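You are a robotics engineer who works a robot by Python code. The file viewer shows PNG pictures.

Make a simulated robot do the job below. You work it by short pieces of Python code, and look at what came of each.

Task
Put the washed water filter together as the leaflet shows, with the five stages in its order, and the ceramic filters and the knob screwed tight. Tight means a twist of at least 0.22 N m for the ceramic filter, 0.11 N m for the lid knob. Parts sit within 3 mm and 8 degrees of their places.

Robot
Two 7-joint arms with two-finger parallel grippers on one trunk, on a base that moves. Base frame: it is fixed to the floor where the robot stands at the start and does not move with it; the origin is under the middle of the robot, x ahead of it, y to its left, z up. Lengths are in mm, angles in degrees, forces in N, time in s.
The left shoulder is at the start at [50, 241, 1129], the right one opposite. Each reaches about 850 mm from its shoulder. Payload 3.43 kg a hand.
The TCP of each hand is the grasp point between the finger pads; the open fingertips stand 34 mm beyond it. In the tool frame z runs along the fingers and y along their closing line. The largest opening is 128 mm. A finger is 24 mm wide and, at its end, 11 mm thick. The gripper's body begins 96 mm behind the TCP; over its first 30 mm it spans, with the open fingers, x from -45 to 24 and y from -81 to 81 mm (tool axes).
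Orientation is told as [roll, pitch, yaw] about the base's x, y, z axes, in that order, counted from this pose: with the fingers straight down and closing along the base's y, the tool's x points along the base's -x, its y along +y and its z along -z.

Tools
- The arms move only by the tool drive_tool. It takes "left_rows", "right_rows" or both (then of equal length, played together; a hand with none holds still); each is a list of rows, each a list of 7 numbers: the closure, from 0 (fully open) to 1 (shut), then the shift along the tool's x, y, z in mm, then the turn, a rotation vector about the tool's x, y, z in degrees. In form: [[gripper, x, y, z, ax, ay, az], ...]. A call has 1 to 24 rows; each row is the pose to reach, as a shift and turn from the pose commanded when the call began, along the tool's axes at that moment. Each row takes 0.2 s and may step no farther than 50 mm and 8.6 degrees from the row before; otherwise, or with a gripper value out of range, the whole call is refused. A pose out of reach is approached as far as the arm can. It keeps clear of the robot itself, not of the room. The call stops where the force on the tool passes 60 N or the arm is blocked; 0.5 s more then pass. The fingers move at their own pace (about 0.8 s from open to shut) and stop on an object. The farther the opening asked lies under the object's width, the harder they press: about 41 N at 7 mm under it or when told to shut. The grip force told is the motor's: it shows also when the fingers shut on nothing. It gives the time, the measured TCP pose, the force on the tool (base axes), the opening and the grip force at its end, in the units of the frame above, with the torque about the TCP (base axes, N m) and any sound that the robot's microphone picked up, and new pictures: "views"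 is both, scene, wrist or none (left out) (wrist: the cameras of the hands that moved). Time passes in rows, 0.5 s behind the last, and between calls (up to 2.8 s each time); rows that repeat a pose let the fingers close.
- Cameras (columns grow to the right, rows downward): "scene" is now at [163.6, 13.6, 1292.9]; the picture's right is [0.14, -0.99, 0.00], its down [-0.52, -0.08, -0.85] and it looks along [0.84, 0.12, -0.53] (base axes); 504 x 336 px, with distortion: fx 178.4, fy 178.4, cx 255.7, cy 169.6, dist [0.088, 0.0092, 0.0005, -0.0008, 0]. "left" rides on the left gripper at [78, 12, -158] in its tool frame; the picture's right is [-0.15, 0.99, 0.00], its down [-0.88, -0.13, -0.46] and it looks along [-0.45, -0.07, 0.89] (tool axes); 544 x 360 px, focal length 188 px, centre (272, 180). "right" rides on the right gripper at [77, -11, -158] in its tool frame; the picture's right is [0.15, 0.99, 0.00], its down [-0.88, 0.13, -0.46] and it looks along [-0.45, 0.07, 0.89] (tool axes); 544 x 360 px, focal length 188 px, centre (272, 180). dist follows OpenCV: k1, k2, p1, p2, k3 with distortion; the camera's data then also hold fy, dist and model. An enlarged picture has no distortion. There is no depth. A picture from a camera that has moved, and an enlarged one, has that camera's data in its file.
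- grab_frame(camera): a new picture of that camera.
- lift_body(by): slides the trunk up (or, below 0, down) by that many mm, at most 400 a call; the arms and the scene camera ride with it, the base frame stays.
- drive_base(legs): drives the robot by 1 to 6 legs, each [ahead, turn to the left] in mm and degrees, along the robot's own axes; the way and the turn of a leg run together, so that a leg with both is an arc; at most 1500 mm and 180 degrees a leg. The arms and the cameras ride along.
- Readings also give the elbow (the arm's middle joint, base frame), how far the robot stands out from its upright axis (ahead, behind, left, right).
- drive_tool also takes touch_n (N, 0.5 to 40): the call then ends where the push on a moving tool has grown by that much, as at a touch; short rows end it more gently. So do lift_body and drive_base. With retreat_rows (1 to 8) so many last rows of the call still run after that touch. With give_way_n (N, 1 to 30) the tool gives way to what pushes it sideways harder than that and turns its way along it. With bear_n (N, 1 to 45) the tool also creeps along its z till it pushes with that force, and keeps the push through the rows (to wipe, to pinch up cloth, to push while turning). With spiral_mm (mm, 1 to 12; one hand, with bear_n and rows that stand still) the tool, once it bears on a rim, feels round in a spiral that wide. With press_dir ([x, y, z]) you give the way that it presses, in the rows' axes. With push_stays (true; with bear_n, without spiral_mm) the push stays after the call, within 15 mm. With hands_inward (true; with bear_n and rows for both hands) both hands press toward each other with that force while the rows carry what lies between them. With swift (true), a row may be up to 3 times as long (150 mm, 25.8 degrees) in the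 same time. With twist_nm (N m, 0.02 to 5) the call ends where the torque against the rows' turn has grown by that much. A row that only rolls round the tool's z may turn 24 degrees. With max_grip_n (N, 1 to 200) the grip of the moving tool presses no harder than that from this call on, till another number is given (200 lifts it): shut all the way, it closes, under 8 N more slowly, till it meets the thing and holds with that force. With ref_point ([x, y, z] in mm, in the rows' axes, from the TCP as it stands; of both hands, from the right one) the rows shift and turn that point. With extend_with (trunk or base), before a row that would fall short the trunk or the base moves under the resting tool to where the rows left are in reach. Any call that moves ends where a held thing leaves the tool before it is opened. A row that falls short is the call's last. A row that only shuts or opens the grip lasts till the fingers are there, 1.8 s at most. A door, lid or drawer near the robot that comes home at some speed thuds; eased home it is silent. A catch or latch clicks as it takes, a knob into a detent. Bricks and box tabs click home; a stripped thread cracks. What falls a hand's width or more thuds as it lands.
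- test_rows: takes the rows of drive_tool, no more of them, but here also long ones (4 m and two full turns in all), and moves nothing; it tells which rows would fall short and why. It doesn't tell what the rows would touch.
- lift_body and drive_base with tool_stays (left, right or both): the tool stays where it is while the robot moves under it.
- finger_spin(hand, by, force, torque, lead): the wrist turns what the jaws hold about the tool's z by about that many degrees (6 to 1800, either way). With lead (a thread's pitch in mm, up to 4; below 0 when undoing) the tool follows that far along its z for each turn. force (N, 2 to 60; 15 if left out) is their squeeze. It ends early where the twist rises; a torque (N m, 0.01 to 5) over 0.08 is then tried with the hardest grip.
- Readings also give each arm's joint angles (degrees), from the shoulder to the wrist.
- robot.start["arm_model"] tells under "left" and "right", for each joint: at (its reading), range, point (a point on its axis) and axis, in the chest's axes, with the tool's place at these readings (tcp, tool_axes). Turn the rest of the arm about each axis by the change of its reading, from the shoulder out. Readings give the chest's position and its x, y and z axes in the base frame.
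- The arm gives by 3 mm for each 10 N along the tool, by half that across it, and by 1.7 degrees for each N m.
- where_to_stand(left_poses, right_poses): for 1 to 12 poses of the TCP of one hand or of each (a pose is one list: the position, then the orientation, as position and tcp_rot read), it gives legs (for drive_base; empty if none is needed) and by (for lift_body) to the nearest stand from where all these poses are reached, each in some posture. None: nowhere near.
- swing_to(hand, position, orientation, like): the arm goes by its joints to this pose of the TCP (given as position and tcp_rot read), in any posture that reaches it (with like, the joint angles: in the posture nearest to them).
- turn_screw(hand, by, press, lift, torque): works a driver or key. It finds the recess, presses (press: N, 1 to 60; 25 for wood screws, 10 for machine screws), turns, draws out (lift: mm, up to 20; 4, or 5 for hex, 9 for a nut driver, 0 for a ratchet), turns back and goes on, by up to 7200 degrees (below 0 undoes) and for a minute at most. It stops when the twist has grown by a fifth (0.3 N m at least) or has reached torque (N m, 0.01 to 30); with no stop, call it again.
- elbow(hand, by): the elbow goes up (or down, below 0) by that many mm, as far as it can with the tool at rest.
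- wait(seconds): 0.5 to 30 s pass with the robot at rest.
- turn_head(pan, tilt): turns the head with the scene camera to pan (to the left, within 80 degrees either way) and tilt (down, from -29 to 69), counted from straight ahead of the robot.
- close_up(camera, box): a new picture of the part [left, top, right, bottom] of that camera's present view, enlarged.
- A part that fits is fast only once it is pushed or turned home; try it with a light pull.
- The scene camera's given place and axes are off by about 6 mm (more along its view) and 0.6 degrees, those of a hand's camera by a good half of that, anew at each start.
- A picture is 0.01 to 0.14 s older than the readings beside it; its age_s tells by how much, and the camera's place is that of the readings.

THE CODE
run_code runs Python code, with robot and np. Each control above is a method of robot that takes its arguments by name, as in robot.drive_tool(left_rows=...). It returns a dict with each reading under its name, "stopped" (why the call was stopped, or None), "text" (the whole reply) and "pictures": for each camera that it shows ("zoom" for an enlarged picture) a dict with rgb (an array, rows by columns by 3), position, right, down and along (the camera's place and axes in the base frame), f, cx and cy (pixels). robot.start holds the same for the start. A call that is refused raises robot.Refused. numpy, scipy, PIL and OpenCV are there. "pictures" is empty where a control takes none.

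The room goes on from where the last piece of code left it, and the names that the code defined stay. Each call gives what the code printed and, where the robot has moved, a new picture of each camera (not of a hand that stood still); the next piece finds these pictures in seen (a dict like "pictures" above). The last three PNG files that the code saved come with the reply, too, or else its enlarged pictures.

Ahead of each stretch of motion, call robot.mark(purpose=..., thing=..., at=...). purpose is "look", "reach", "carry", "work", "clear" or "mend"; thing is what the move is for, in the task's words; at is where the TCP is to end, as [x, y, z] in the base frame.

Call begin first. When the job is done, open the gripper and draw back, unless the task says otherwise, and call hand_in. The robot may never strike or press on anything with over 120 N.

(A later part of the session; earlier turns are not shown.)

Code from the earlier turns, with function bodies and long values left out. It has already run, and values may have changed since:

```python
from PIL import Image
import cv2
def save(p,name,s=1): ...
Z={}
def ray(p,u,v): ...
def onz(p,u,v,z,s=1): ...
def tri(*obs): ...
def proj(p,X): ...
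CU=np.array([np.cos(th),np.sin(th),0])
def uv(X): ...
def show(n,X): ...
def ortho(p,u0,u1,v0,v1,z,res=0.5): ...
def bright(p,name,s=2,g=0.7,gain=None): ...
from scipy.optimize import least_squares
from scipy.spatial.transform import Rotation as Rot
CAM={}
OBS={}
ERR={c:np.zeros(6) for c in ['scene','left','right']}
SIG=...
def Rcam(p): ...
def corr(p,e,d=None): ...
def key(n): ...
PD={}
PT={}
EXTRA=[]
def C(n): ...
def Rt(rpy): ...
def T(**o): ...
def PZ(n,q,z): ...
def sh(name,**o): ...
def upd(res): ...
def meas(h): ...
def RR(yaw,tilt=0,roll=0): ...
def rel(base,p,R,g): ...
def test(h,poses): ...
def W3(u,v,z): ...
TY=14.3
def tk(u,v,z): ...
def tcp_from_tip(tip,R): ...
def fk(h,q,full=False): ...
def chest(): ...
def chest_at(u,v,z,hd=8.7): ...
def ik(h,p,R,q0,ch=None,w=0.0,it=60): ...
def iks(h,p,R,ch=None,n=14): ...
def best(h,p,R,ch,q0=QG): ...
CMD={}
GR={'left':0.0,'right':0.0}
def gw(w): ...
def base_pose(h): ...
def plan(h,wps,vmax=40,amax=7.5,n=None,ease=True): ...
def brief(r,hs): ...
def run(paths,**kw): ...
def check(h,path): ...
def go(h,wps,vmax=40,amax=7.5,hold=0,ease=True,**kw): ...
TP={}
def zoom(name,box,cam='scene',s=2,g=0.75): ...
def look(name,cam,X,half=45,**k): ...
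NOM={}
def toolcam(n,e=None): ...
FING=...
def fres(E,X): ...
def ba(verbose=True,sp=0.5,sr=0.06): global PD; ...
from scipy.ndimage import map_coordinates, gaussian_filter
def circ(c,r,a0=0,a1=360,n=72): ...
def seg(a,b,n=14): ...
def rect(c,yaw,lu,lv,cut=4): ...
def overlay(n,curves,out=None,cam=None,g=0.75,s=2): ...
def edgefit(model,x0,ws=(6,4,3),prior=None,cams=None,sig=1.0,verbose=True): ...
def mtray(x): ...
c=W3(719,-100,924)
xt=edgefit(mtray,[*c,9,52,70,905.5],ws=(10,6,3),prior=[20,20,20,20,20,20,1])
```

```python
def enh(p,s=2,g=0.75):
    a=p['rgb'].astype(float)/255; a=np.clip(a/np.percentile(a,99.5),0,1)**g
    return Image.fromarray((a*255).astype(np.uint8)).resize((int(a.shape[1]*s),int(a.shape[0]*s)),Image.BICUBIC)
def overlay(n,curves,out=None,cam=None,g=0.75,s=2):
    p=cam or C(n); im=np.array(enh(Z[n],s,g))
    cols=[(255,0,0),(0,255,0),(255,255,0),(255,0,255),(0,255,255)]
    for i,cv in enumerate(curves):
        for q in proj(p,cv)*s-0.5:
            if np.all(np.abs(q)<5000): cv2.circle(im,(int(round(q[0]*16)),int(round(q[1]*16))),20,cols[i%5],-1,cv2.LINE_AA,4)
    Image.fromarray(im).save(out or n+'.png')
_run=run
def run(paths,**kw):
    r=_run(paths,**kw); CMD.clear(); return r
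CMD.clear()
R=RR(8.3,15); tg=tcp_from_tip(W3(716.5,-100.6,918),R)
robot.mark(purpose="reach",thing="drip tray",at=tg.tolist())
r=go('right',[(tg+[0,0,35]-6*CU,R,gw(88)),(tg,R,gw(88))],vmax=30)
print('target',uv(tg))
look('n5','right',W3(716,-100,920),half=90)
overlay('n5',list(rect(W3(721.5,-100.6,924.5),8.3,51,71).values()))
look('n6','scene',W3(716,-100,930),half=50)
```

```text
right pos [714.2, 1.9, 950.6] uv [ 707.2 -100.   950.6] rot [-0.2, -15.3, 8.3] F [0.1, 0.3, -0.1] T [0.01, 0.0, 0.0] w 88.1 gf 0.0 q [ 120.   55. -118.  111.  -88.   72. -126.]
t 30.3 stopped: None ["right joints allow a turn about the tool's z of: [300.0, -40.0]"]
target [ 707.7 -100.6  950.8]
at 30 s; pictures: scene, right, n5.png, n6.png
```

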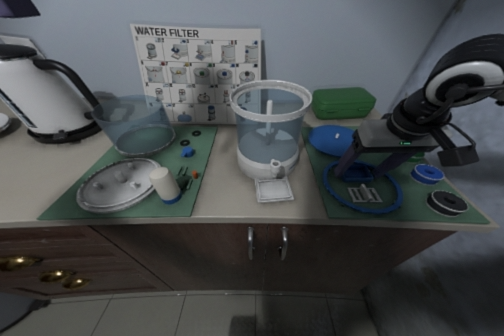

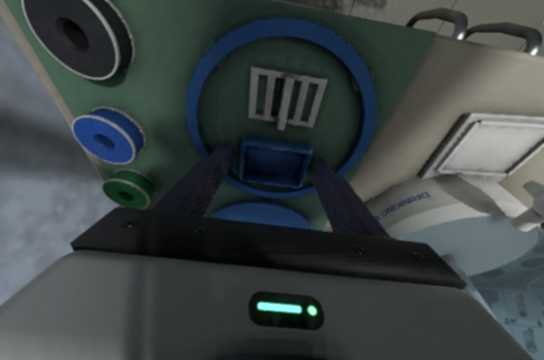

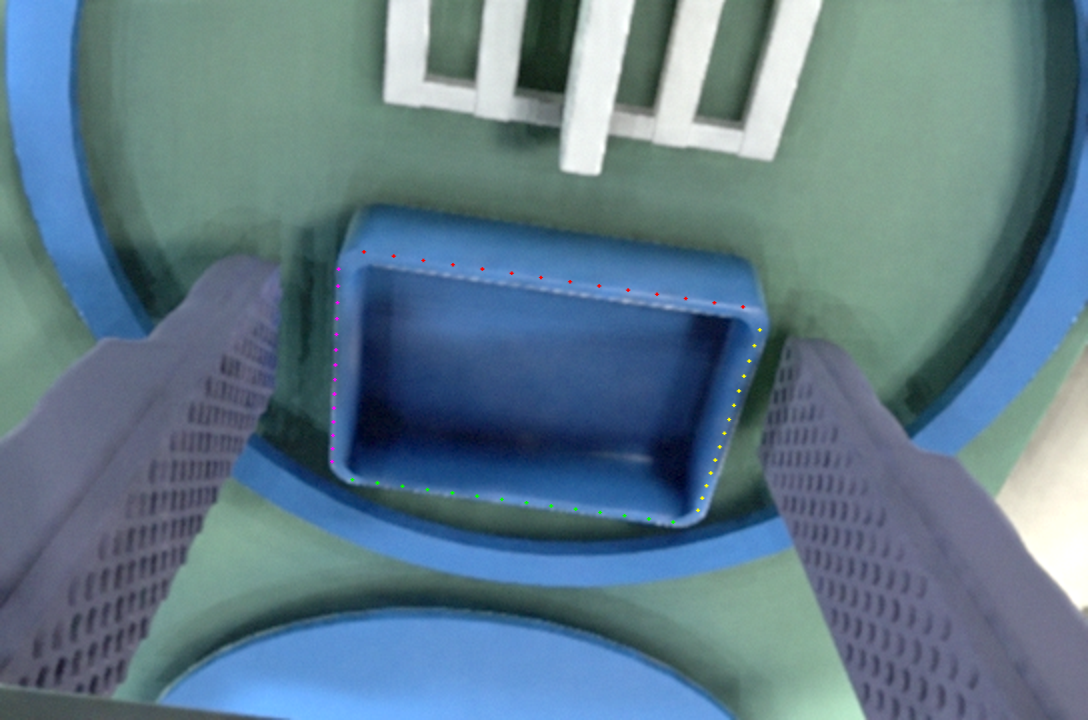

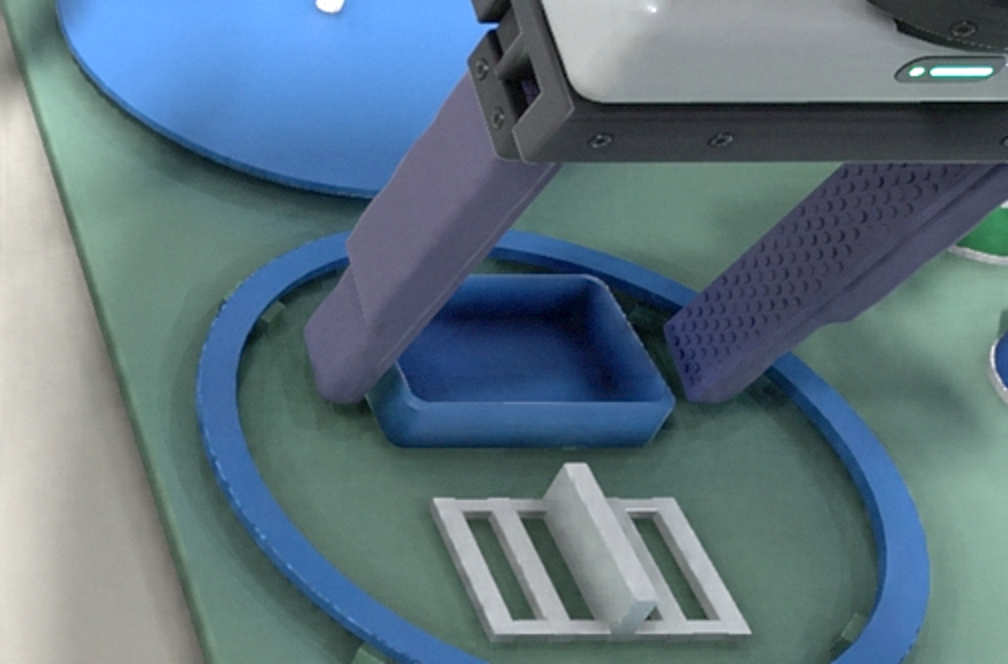

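```python
def grip(h,n,w=0):
    GR[h]=gw(w); r=upd(robot.drive_tool(**{h+'_rows':[[GR[h],0,0,0,0,0,0]]},max_grip_n=n)); brief(r,[h]); return r
def Rz(a): return Rot.from_euler('z',a,degrees=True).as_matrix()
HELD={}
def hold(h,c,yaw=0):
    t,R=meas(h); HELD[h]=(R.T@(np.array(c,float)-t),R.T@Rz(yaw)); print('held at',HELD[h][0].round(1))
def at(h,c,yaw,g=None,Rx=None):
    o,Ro=HELD[h]; Rw=Rz(yaw) if Rx is None else Rx; R=Rw@Ro.T; return (np.array(c,float)-R@o,R,g)
KC=np.mean([PT[k] for k in('kFL','kFR','kBL','kBR')],0)*[1,1,0]; print(KC)
r=grip('right',20)
if 66<r['right_gripper_width']<75:
    hold('right',W3(721.5,uv(meas('right')[0])[1],905),8.3)
    wp=[at('right',W3(718,-98,932),8.3),at('right',W3(680,-30,940),10),at('right',tk(-40,-55,930),13),at('right',tk(-32,-4,922),TY),at('right',tk(0,0,917),TY)]
    robot.mark(purpose="carry",thing="drip tray",at=at('right',tk(0,0,905),TY)[0].tolist())
    path=plan('right',wp,vmax=25)
    if check('right',path):
        r=run({'right':path}); print('target',wp[-1][0])
        look('p1','right',tk(0,0,925),half=80); look('p2','scene',tk(0,0,925),half=40)
```

```text
[646.18 214.11   0.  ]
right pos [714.2, 1.9, 950.7] uv [ 707.2 -100.   950.7] rot [-0.2, -15.4, 8.3] F [0.7, 0.3, 0.3] T [0.0, 0.01, -0.01] w 71.2 gf 19.1 q [ 120.   55. -118.  111.  -88.   72. -126.]
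t 31.6 stopped: None ["right joints allow a turn about the tool's z of: [300.0, -40.0]"]
held at [-1.7  0.1 47.9]
every row is in reach
right pos [635.5, 211.4, 963.5] uv [659.2 118.6 963.5] rot [-0.2, -15.4, 14.6] F [0.8, -0.9, 0.5] T [-0.02, 0.04, 0.0] w 71.2 gf 18.4 q [ 119.   22. -110.  110.  -82.   71. -101.]
t 35.2 stopped: None ["right joints allow a turn about the tool's z of: [300.0, -70.0]"]
target [632.28 210.61 962.7 ]
at 35 s; pictures: scene, right, p1.png, p2.png
```

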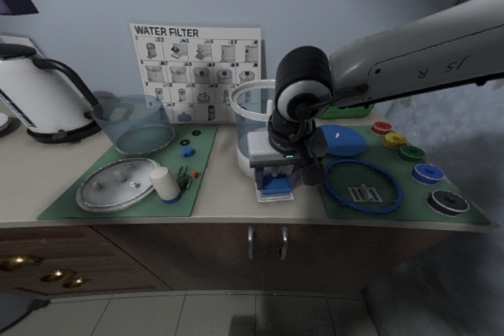

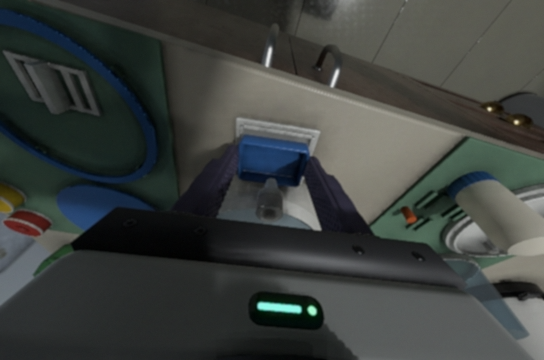

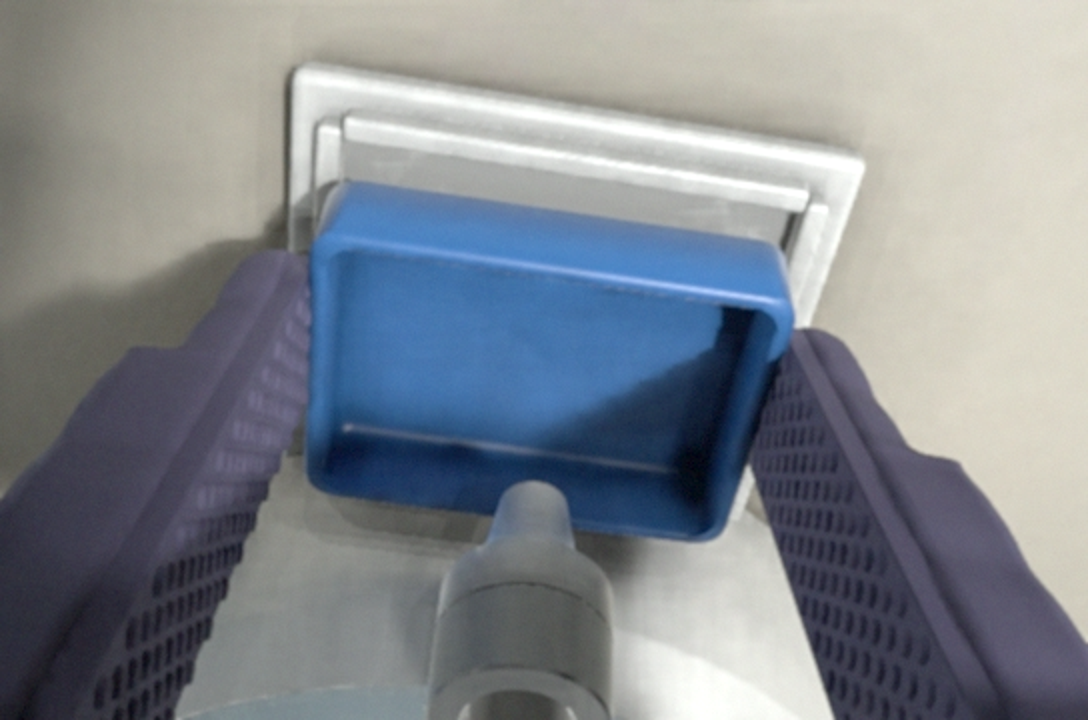

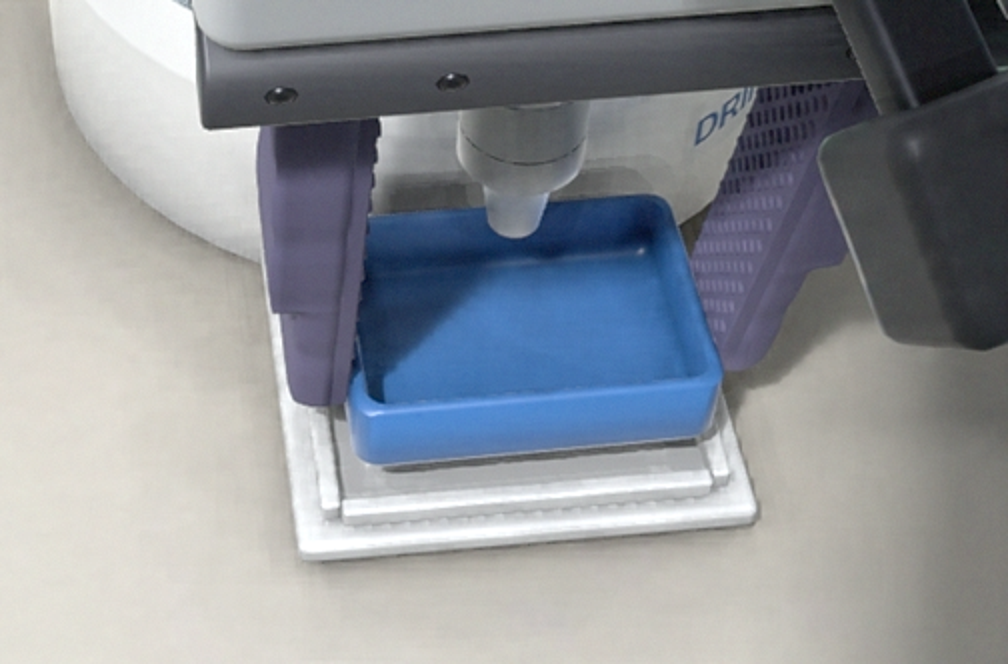

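```python
OBS['hFL']['p1']=(864,161); OBS['hFR']['p1']=(296,67); OBS['kFL']['p1']=(805,210); OBS['kFR']['p1']=(343,137)
OBS['hFL']['p2']=(301,552); OBS['hFR']['p2']=(758,513); OBS['kFL']['p2']=(341,501); OBS['kFR']['p2']=(709,473)
for k,q in dict(gBL=(772,161),gBR=(383,99),finBL=(601,176),finBR=(559,171)).items(): OBS[k]['n5']=q
for k,q in dict(gBL=(430,498),gBR=(674,498),finBL=(565,463),finBR=(587,463),gFL=(492,632),gFR=(751,632)).items(): OBS[k]['n6']=q
ba(['kFL','kFR','kBL','kBR','tap','GEO','finBL'],sp=0.8)
print(PD[key('p1')],PD[key('n5')],PD[key('n1')])
for n in ('n5','p1'):
    t,R=TP[n]; print(n,R.T@(Z[n]['position']-t))
def mtray2(x):
    e=rect([x[0],x[1],x[2]],x[3],x[4],x[5]); b=rect([x[0],x[1],x[2]-19],x[3],x[4],x[5])
    return [('p1',e['B'][[0,1,2,3,-4,-3,-2,-1]]),('p1',e['R']),('p1',b['F']),('p2',e['R']),('p2',b['F']),('p2',e['B'][:5])]
x=edgefit(mtray2,[*tk(3,0,937),TY,51.5,72],ws=(8,5,3),prior=[20,20,3,20,1,0.3])
KC=np.mean([PT[k] for k in('kFL','kFR','kBL','kBR')],0)*[1,1,0]; d=Rz(-TY)@(x[:3]-KC); print(KC,d)
for n in ('p1','p2'): overlay(n,list(rect(x[:3],*x[3:]).values())+list(rect(x[:3]-[0,0,19],*x[3:]).values())+list(rect(x[:3]*[1,1,0]+[0,0,911.8],*x[3:]).values())[:1],out='o'+n+'.png')
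```

```text
scene [ 2.64 -5.26  1.18 -0.22 -0.15  0.39] +- [0.89 1.12 1.03 0.12 0.09 0.06]
left [ 0.97  3.37  4.37 -0.12 -0.2   0.23] +- [0.47 0.64 1.14 0.11 0.09 0.09]
right [-1.45  1.94  3.81 -0.11 -0.15 -0.06] +- [0.35 0.57 1.11 0.1  0.08 0.07]
tap [650.6 215.1 995.8] uv [674.7 120.1 995.8] +- [0.7 0.5 1.1]
finBL [681.8   0.6 925.9] uv [674.9 -96.7 925.9] +- [0.8 0.5 1.4]
kFL [610.2 242.7 913.1] uv [638.6 153.2 913.1] +- [0.7 0.5 1.2]
kFR [628.3 171.9 912.4] uv [646.4  80.5 912.4] +- [0.7 0.5 1.2]
kBL [663.8 256.5 911.9] uv [693.6 159.2 911.9] +- [0.7 0.6 1.3]
kBR [682.  185.2 913. ] uv [701.5  86.  913. ] +- [0.8 0.5 1.3]
GEO [11.5  1.  34.4] uv [11.5 -0.7 34.4] +- [0.2 0.4 0.9]
big [('filt', 'i3', array([ 0.6, -3.6])), ('hFL', 'k1', array([0.6, 4.1])), ('red', 'rightmat', array([-0.4,  4.5]))]
[ 0.57 -0.27 -0.53 -0.01 -0.01 -0.  ] [-0.56  0.27 -0.42  0.    0.01  0.01] [-0.03 -0.6   0.66  0.02  0.01 -0.05]
n5 [  76.67  -12.49 -160.58]
p1 [  79.3   -10.84 -159.55]
fit [648.1  213.29 935.89  14.42  49.54  72.  ] med res 0.23
[646.08 214.08   0.  ] [  1.76  -1.27 935.89]
at 35 s; pictures: op1.png, op2.png
```

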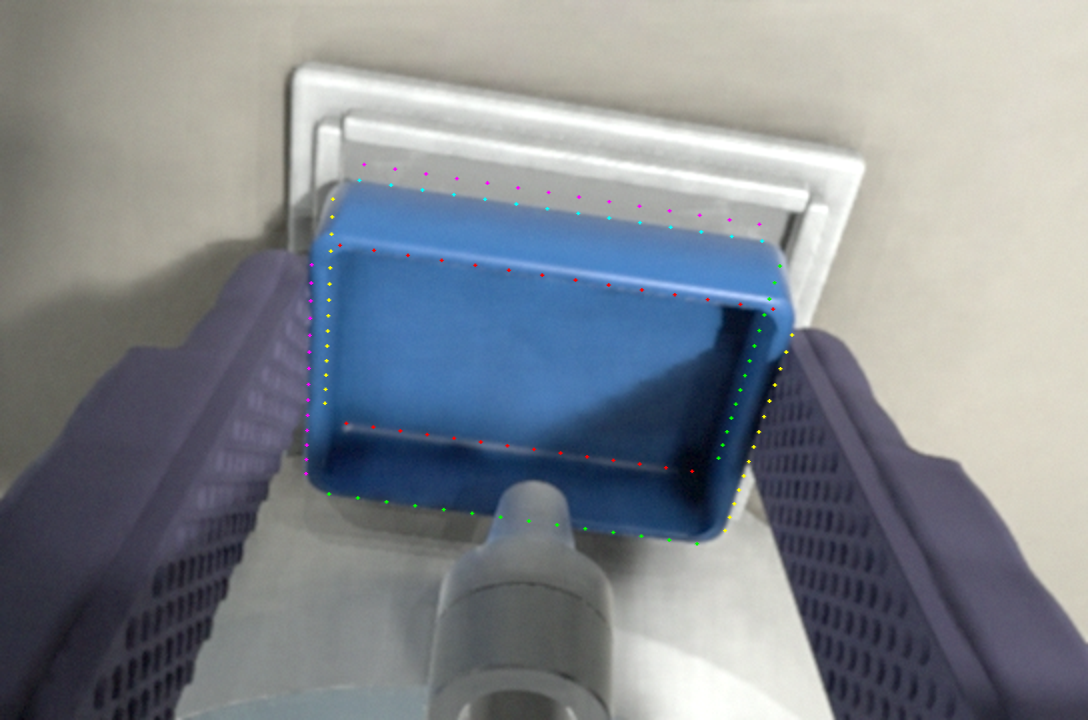

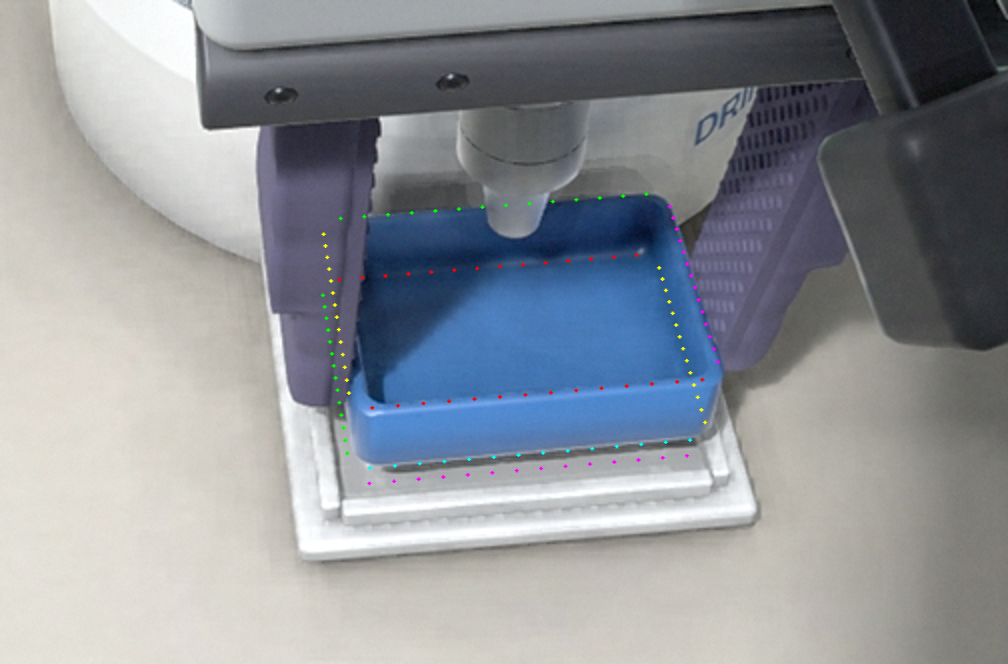

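```python
NOM['right']['position']=np.array([77.8,-11.1,-158.7])
EST={}
def camtcp(h):
    f=robot.grab_frame(camera=h)['pictures'][h]; Rn=Rcam(NOM[h]); R=Rcam(f)@Rn.T
    return np.array(f['position'])-R@NOM[h]['position'],R
def fuse(h,pred=None):
    a=meas(h); b=camtcp(h); P=[a[0],b[0]]; Rs=[a[1],b[1]]; w=[1,1.3]
    if pred is not None and np.linalg.norm(pred[0]-(a[0]+b[0])/2)<4: P.append(pred[0]);Rs.append(pred[1]);w.append(1.7)
    EST[h]=(np.average(P,0,w),Rot.from_matrix(np.array(Rs)).mean(w).as_matrix())
    print(h,'est',EST[h][0].round(1),'uv',uv(EST[h][0]),'read-est',(a[0]-EST[h][0]).round(1),'cam-est',(b[0]-EST[h][0]).round(1))
def base_pose(h): return CMD.get(h) or EST.get(h) or meas(h)
def run(paths,**kw):
    r=_run(paths,**kw)
    for h in paths: fuse(h,CMD.get(h))
    CMD.clear(); return r
def hold(h,c,yaw=0):
    t,R=base_pose(h); HELD[h]=(R.T@(np.array(c,float)-t),R.T@Rz(yaw)); print('held at',HELD[h][0].round(1))
def grip(h,n,w=0):
    GR[h]=gw(w); r=upd(robot.drive_tool(**{h+'_rows':[[GR[h],0,0,0,0,0,0]]},max_grip_n=n)); brief(r,[h]); return r
def line(h,ds,g=None):
    """rows at world offsets from the present pose"""
    p,R=base_pose(h); return [(p+np.array(d,float),R,GR[h] if g is None else g) for d in ds]
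fuse('right',wp[-1])
c=Rz(TY)@np.array([-0.8,1.1,0])
r=run({'right':line('right',[c+[0,0,-z] for z in (2,5,8,10,12,13.5,15)])},touch_n=4)
look('p3','right',tk(0,0,925),half=80); look('p4','scene',tk(0,0,925),half=40)
```

```text
right est [633.6 210.8 963.3] uv [657.2 118.2 963.3] read-est [1.9 0.6 0.2] cam-est [ 0.4 -0.3  0.6]
right off by [ 0.8 -0.4  7.6]
right pos [633.4, 211.2, 955.9] uv [657.  118.7 955.9] rot [-0.2, -15.4, 14.6] F [-0.4, -0.1, 0.6] T [0.0, 0.02, -0.02] w 71.2 gf 18.6 q [ 118.   21. -110.  110.  -84.   70. -100.]
t 36.6 stopped: stopped in row 5 (right hand): the force on the tool changed by as much as was asked; the commanded pose now lies on the row's line, as far along as the tool got ["right joints allow a turn about the tool's z of: [300.0, -70.0]", "stopped in row 5 (right hand): the force on the tool changed by as much as was asked; the commanded pose now lies on the row's line, as far along as the tool got"]
right est [633.5 210.7 956.3] uv [657.1 118.1 956.3] read-est [-0.1  0.5 -0.4] cam-est [ 0.1 -0.4  0.3]
at 37 s; pictures: scene, right, p3.png, p4.png
```

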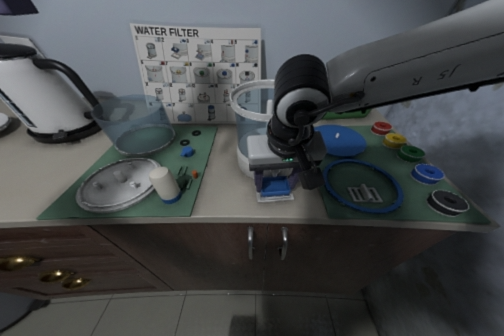

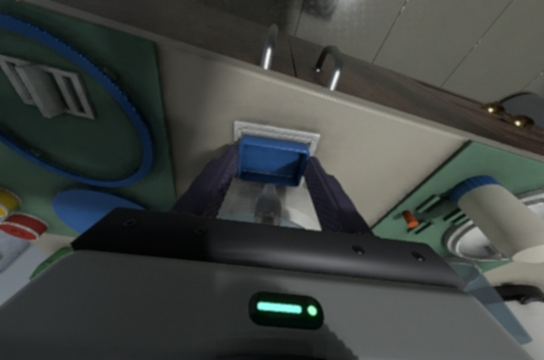

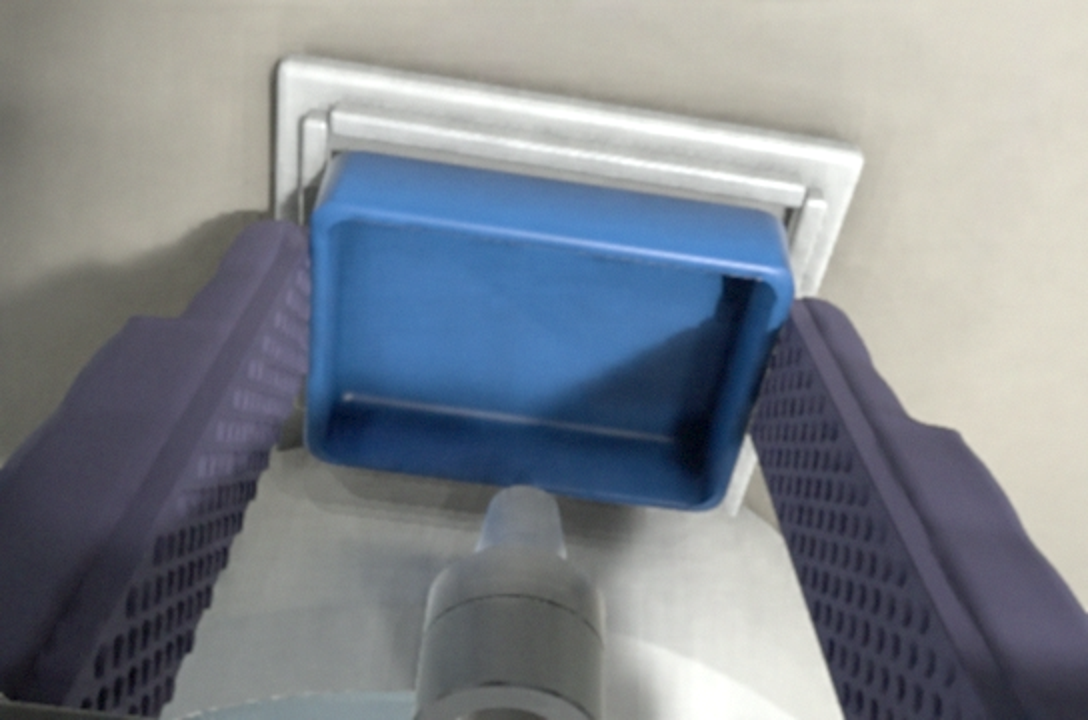

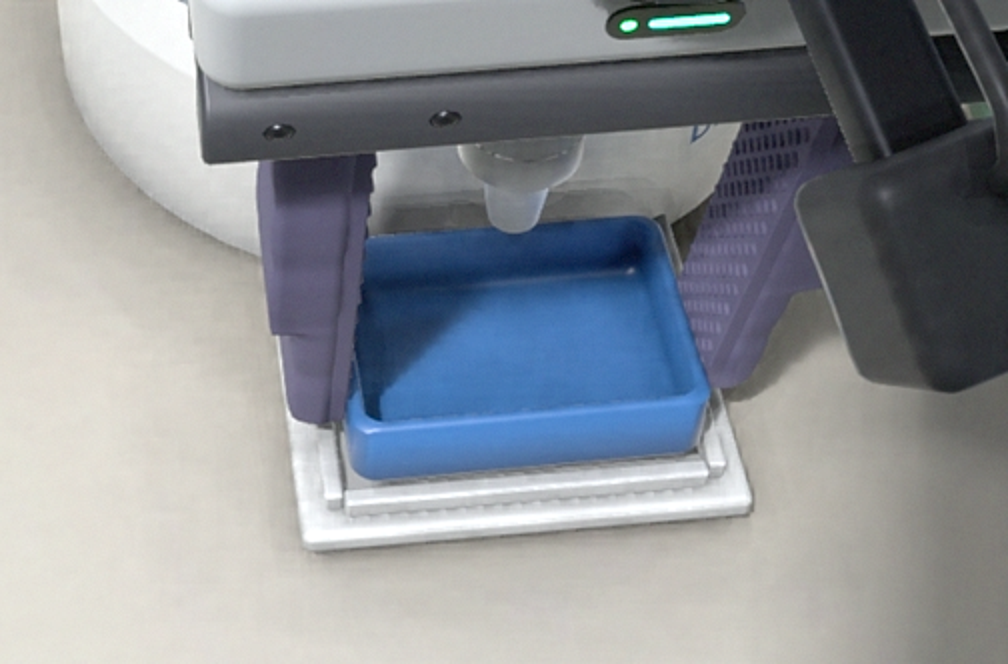

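```python
OBS['hFL']['p3']=(863,154); OBS['hFR']['p3']=(281,61); OBS['kFL']['p3']=(800,205); OBS['kFR']['p3']=(330,132)
ba(['kFL','kFR','kBL','kBR'],sp=0.8); print(PD[key('p3')])
KC=np.mean([PT[k] for k in('kFL','kFR','kBL','kBR')],0)*[1,1,0]
def K(n,q,z): return (Rz(-TY)@(PZ(n,q,z)-KC)).round(1)
for z in (928,929.5,931):
    print(z,'back',K('p3',(500,487),z),K('p4',(600,220),z),'right',K('p3',(309,330),z),K('p4',(690,320),z),'left',K('p3',(768,395),z),K('p4',(349,400),z),'front hl',K('p3',(550,238),z),K('p4',(540,413),z))
for z in (911,913,915): print(z,'front bottom',K('p3',(550,180),z),K('p4',(540,467),z),'left b',K('p4',(350,462),z),'right b',K('p4',(701,435),z))
print([ (Rz(-TY)@(PT[k]-KC)).round(1) for k in('kFL','kFR','kBL','kBR')])
zoom('p5',[228,115,268,155],'right');zoom('p6',[288,120,328,160],'right')
```

```text
scene [ 2.65 -5.33  1.21 -0.22 -0.15  0.38] +- [0.88 1.11 1.02 0.11 0.09 0.06]
left [ 0.97  3.38  4.06 -0.13 -0.2   0.23] +- [0.47 0.64 1.13 0.11 0.09 0.09]
right [-1.27  2.07  3.95 -0.12 -0.16 -0.06] +- [0.35 0.57 1.09 0.1  0.08 0.07]
kFL [610.3 242.7 913.2] uv [638.7 153.1 913.2] +- [0.7 0.5 1.2]
kFR [628.4 171.9 912.6] uv [646.5  80.5 912.6] +- [0.7 0.5 1.2]
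kBL [663.9 256.5 912. ] uv [693.7 159.2 912. ] +- [0.7 0.6 1.2]
kBR [682.1 185.2 913.2] uv [701.5  86.  913.2] +- [0.8 0.5 1.3]
big [('filt', 'i3', array([ 0.6, -3.6])), ('hFL', 'k1', array([0.5, 4.4])), ('red', 'rightmat', array([-0.4,  4.5]))]
[-0.07  0.56 -0.14  0.01  0.   -0.  ]
928 back [ 27.   -2.7 928. ] [ 26.5 -24.5 928. ] right [ -1.2 -36.5 928. ] [ -2.9 -37.2 928. ] left [ -1.3  37.2 928. ] [-16.2  34.8 928. ] front hl [-24.4  -1.7 928. ] [-23.4  -2.3 928. ]
929.5 back [ 25.6  -2.8 929.5] [ 25.2 -24.1 929.5] right [ -2.4 -36.2 929.5] [ -4.2 -36.8 929.5] left [ -2.5  36.7 929.5] [-17.4  35.  929.5] front hl [-25.4  -1.8 929.5] [-24.5  -2.  929.5]
931 back [ 24.1  -2.9 931. ] [ 23.8 -23.7 931. ] right [ -3.6 -36.  931. ] [ -5.4 -36.3 931. ] left [ -3.7  36.3 931. ] [-18.5  35.1 931. ] front hl [-26.3  -1.9 931. ] [-25.6  -1.7 931. ]
911 front bottom [-24.   -2.3 911. ] [-24.   -3.5 911. ] left b [-18.8  34.6 911. ] right b [-19.5 -37.8 911. ]
913 front bottom [-25.2  -2.4 913. ] [-25.5  -3.1 913. ] left b [-20.3  34.9 913. ] right b [-21.  -37.2 913. ]
915 front bottom [-26.4  -2.5 915. ] [-26.9  -2.7 915. ] left b [-21.7  35.1 915. ] right b [-22.4 -36.6 915. ]
[array([-27.7,  36.6, 913.2]), array([-27.7, -36.5, 912.6]), array([ 27.7,  36.7, 912. ]), array([ 27.7, -36.8, 913.2])]
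at 37 s; pictures: p5.png, p6.png
```

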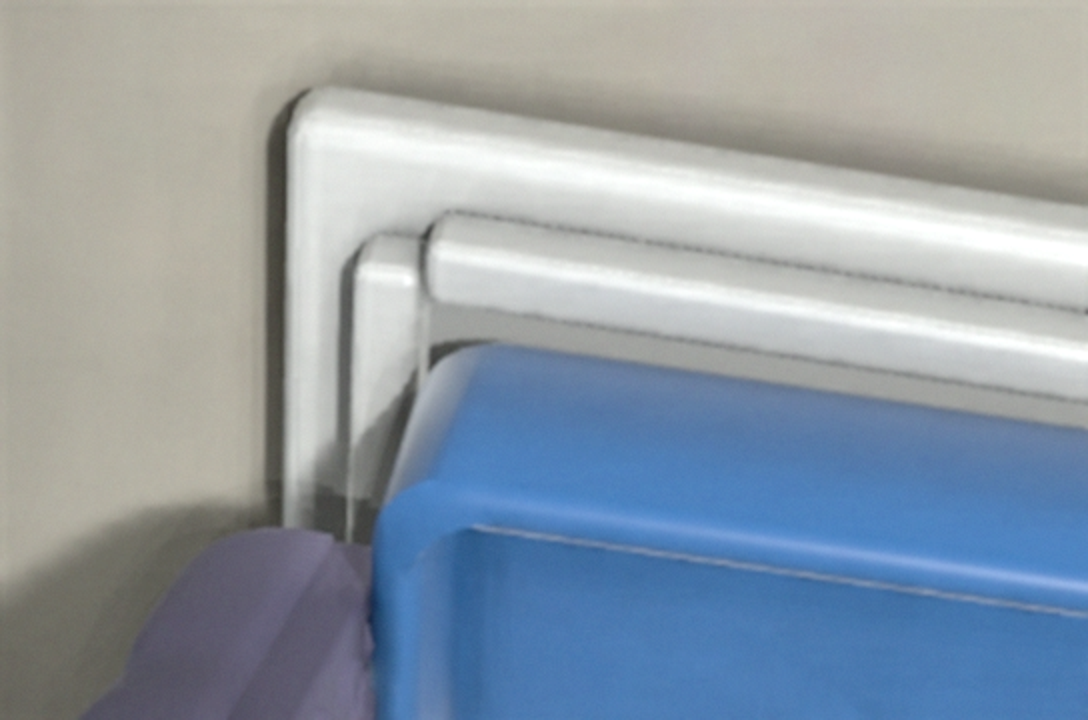

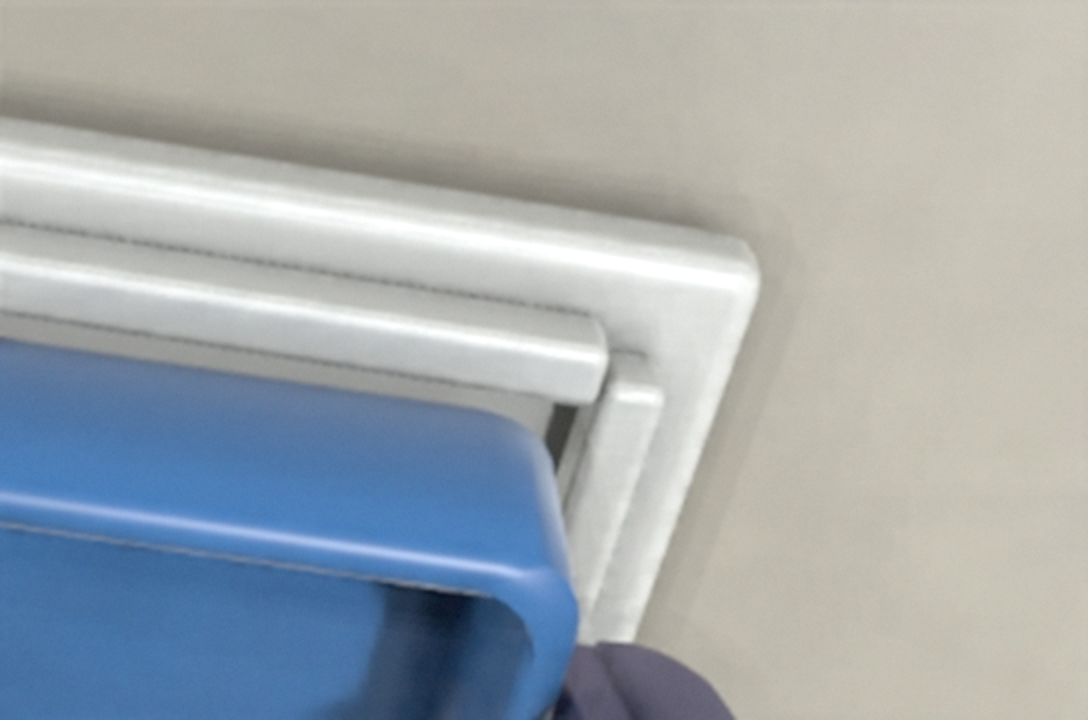

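```python
c=Rz(TY)@np.array([-0.4,1.4,0])
r=run({'right':line('right',[c+[0,0,z] for z in (1,0,-2,-4,-5.5,-7,-8.5)])},touch_n=4)
look('p7','right',tk(0,0,925),half=80); look('p8','scene',tk(0,0,925),half=40)
```

```text
right off by [ 0.1 -0.3  9.8]
right pos [632.9, 211.6, 957.6] uv [656.6 119.2 957.6] rot [-0.2, -15.5, 14.6] F [0.7, 0.3, -0.8] T [0.02, 0.0, 0.03] w 71.2 gf 18.6 q [ 118.   21. -110.  110.  -84.   70. -100.]
t 38.0 stopped: stopped in row 4 (right hand): the force on the tool changed by as much as was asked; the commanded pose now lies on the row's line, as far along as the tool got ["right joints allow a turn about the tool's z of: [300.0, -70.0]", "stopped in row 4 (right hand): the force on the tool changed by as much as was asked; the commanded pose now lies on the row's line, as far along as the tool got"]
right est [633.4 211.3 957.3] uv [657.  118.8 957.3] read-est [-0.5  0.3  0.3] cam-est [ 0.4 -0.2 -0.2]
at 38 s; pictures: scene, p7.png, p8.png
```

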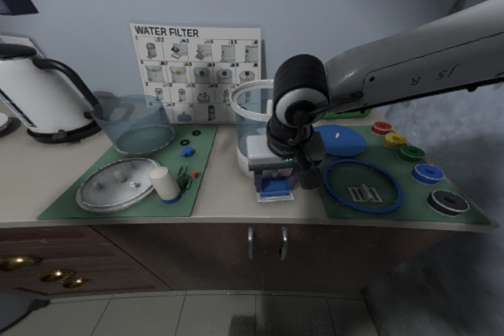

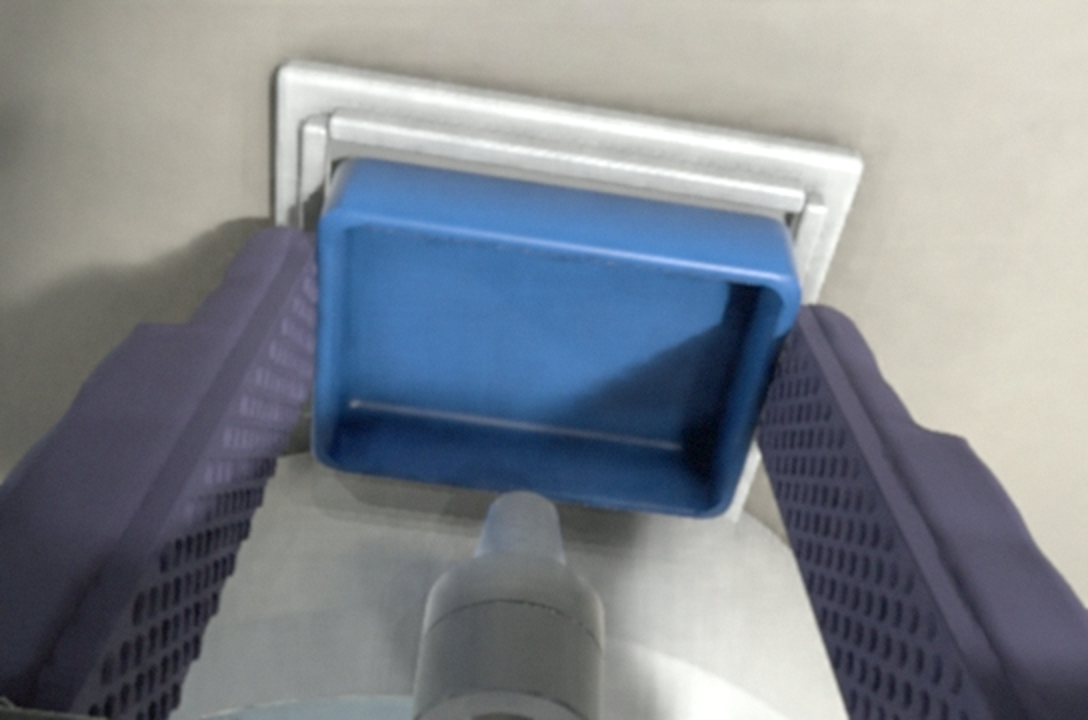

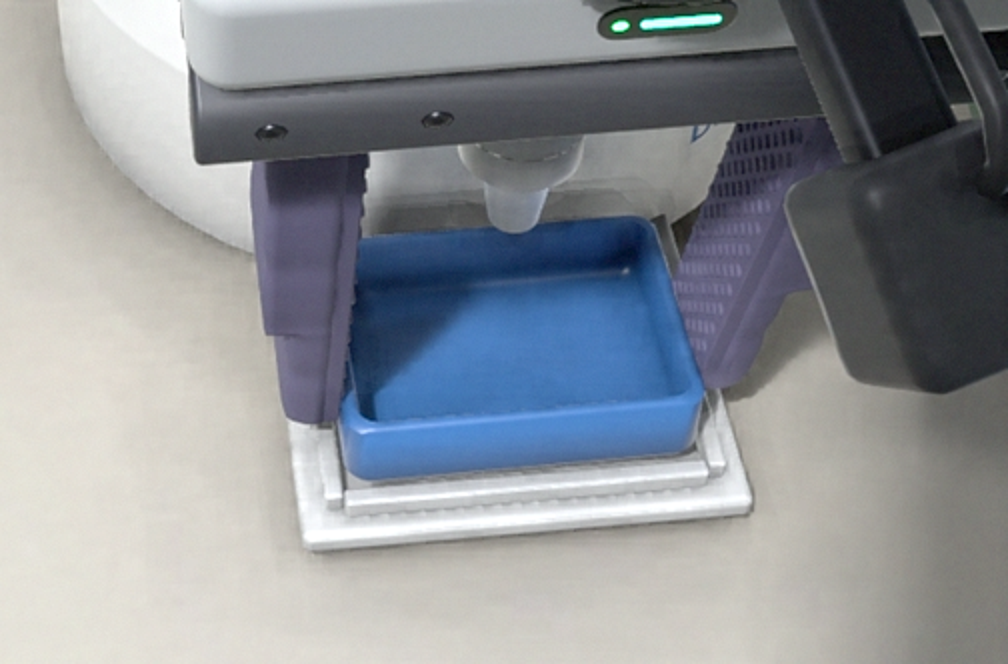

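```python
c=Rz(TY)@np.array([-1.8,0,0])
r=run({'right':line('right',[c+[0,0,z] for z in (0.7,0,-2,-4,-5.5,-7,-8.5)])},touch_n=4)
look('p9','right',tk(0,0,925),half=80); look('p10','scene',tk(0,0,925),half=40)
```

```text
right off by [-0.1  0.9  8.5]
right pos [631.5, 211.7, 957.3] uv [655.2 119.5 957.3] rot [-0.2, -15.5, 14.6] F [-0.3, 0.4, 0.0] T [0.06, -0.02, -0.01] w 71.2 gf 19.3 q [ 118.   21. -110.  111.  -84.   70.  -99.]
t 39.5 stopped: stopped in row 5 (right hand): the force on the tool changed by as much as was asked; the commanded pose now lies on the row's line, as far along as the tool got ["right joints allow a turn about the tool's z of: [300.0, -70.0]", "stopped in row 5 (right hand): the force on the tool changed by as much as was asked; the commanded pose now lies on the row's line, as far along as the tool got"]
right est [631.3 211.3 956.9] uv [655.  119.1 956.9] read-est [0.2 0.4 0.4] cam-est [-0.1 -0.3 -0.3]
at 39 s; pictures: scene, p9.png, p10.png
```

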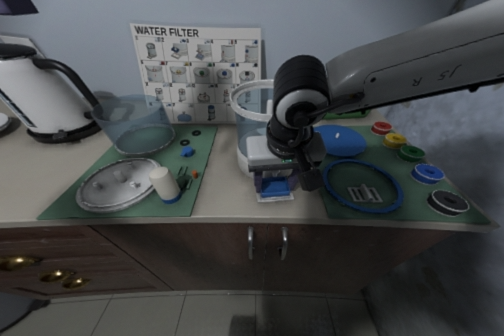

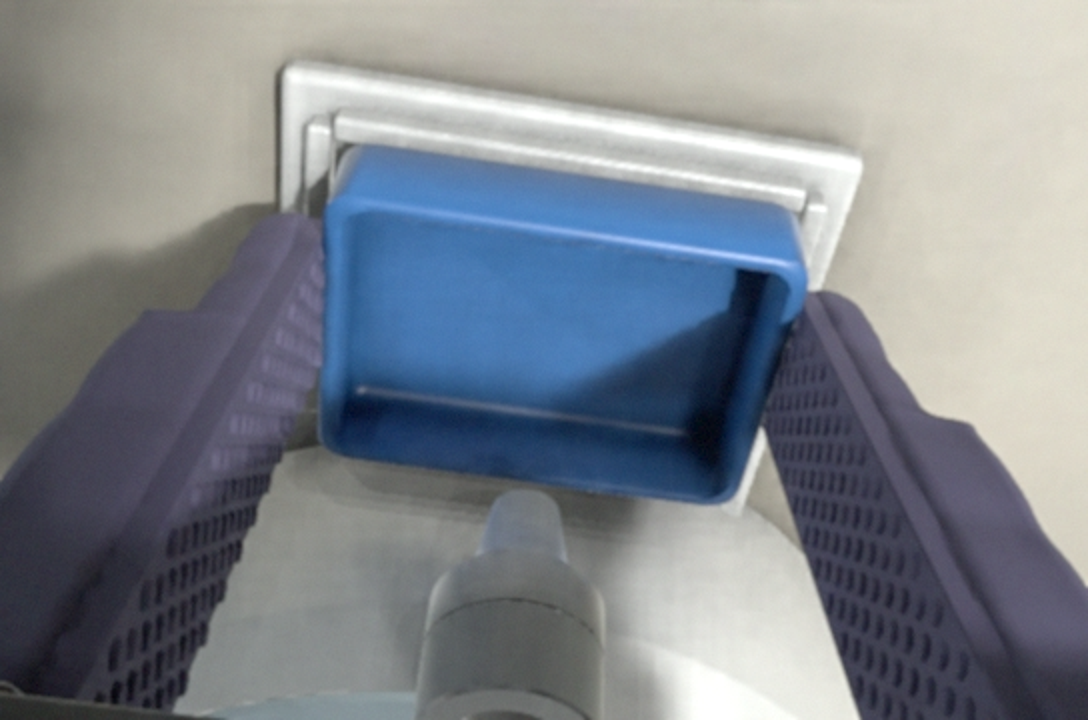

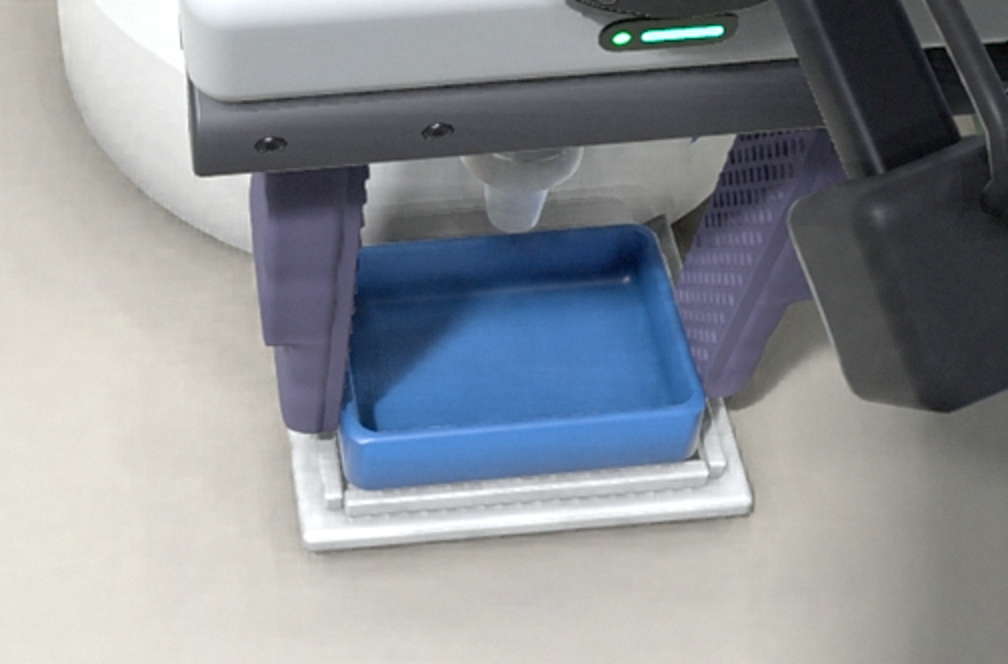

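```python
zoom('p11',[230,118,262,150],'right');zoom('p12',[294,124,326,156],'right')
def Q(n,q,z): return uv(PZ(n,q,z))
for z in (906,908): print(z,'front bottom',Q('n5',(560,228),z),Q('n6',(530,447),z),Q('k2',(450,317),z),Q('n4',(500,134),z),'left bottom',Q('k2',(262,230),z),Q('n6',(378,420),z))
for z in (924,925.5,927): print(z,'back',Q('n5',(510,504),z),Q('n6',(540,274),z),Q('k2',(400,113),z),Q('n4',(460,361),z),'right',Q('n5',(333,360),z),Q('n6',(638,335),z),Q('k2',(563,195),z),'left',Q('n5',(739,420),z),'fronthl',Q('n5',(550,279),z),Q('n6',(540,404),z))
look('p13','scene',tk(-22,0,915),half=22)
```

```text
906 front bottom [696.3 -99.7 906. ] [ 697.5 -104.6  906. ] [ 696.  -104.4  906. ] [695.7 -98.3 906. ] left bottom [721.6 -66.3 906. ] [707.3 -66.5 906. ]
908 front bottom [695.2 -99.9 908. ] [ 695.8 -103.1  908. ] [ 694.9 -103.   908. ] [694.7 -98.4 908. ] left bottom [720.3 -65.  908. ] [705.5 -65.3 908. ]
924 back [ 747.6 -100.8  924. ] [ 746.9 -119.4  924. ] [ 746.8 -106.   924. ] [748. -99. 924.] right [ 718.5 -136.1  924. ] [ 722.6 -136.8  924. ] [ 720.9 -136.5  924. ] left [719.2 -62.8 924. ] fronthl [ 695.6 -101.1  924. ] [ 697. -100.  924.]
925.5 back [ 746.2 -100.9  925.5] [ 745.3 -118.2  925.5] [ 745.7 -104.9  925.5] [746.8 -99.1 925.5] right [ 717.4 -135.9  925.5] [ 721.1 -135.5  925.5] [ 719.9 -135.3  925.5] left [718.  -63.3 925.5] fronthl [ 694.7 -101.2  925.5] [695.6 -98.9 925.5]
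927 back [ 744.7 -101.   927. ] [ 743.8 -117.   927. ] [ 744.6 -103.7  927. ] [745.7 -99.2 927. ] right [ 716.2 -135.7  927. ] [ 719.7 -134.3  927. ] [ 718.9 -134.   927. ] left [716.8 -63.8 927. ] fronthl [ 693.7 -101.3  927. ] [694.2 -97.8 927. ]
at 39 s; pictures: p11.png, p12.png, p13.png
```

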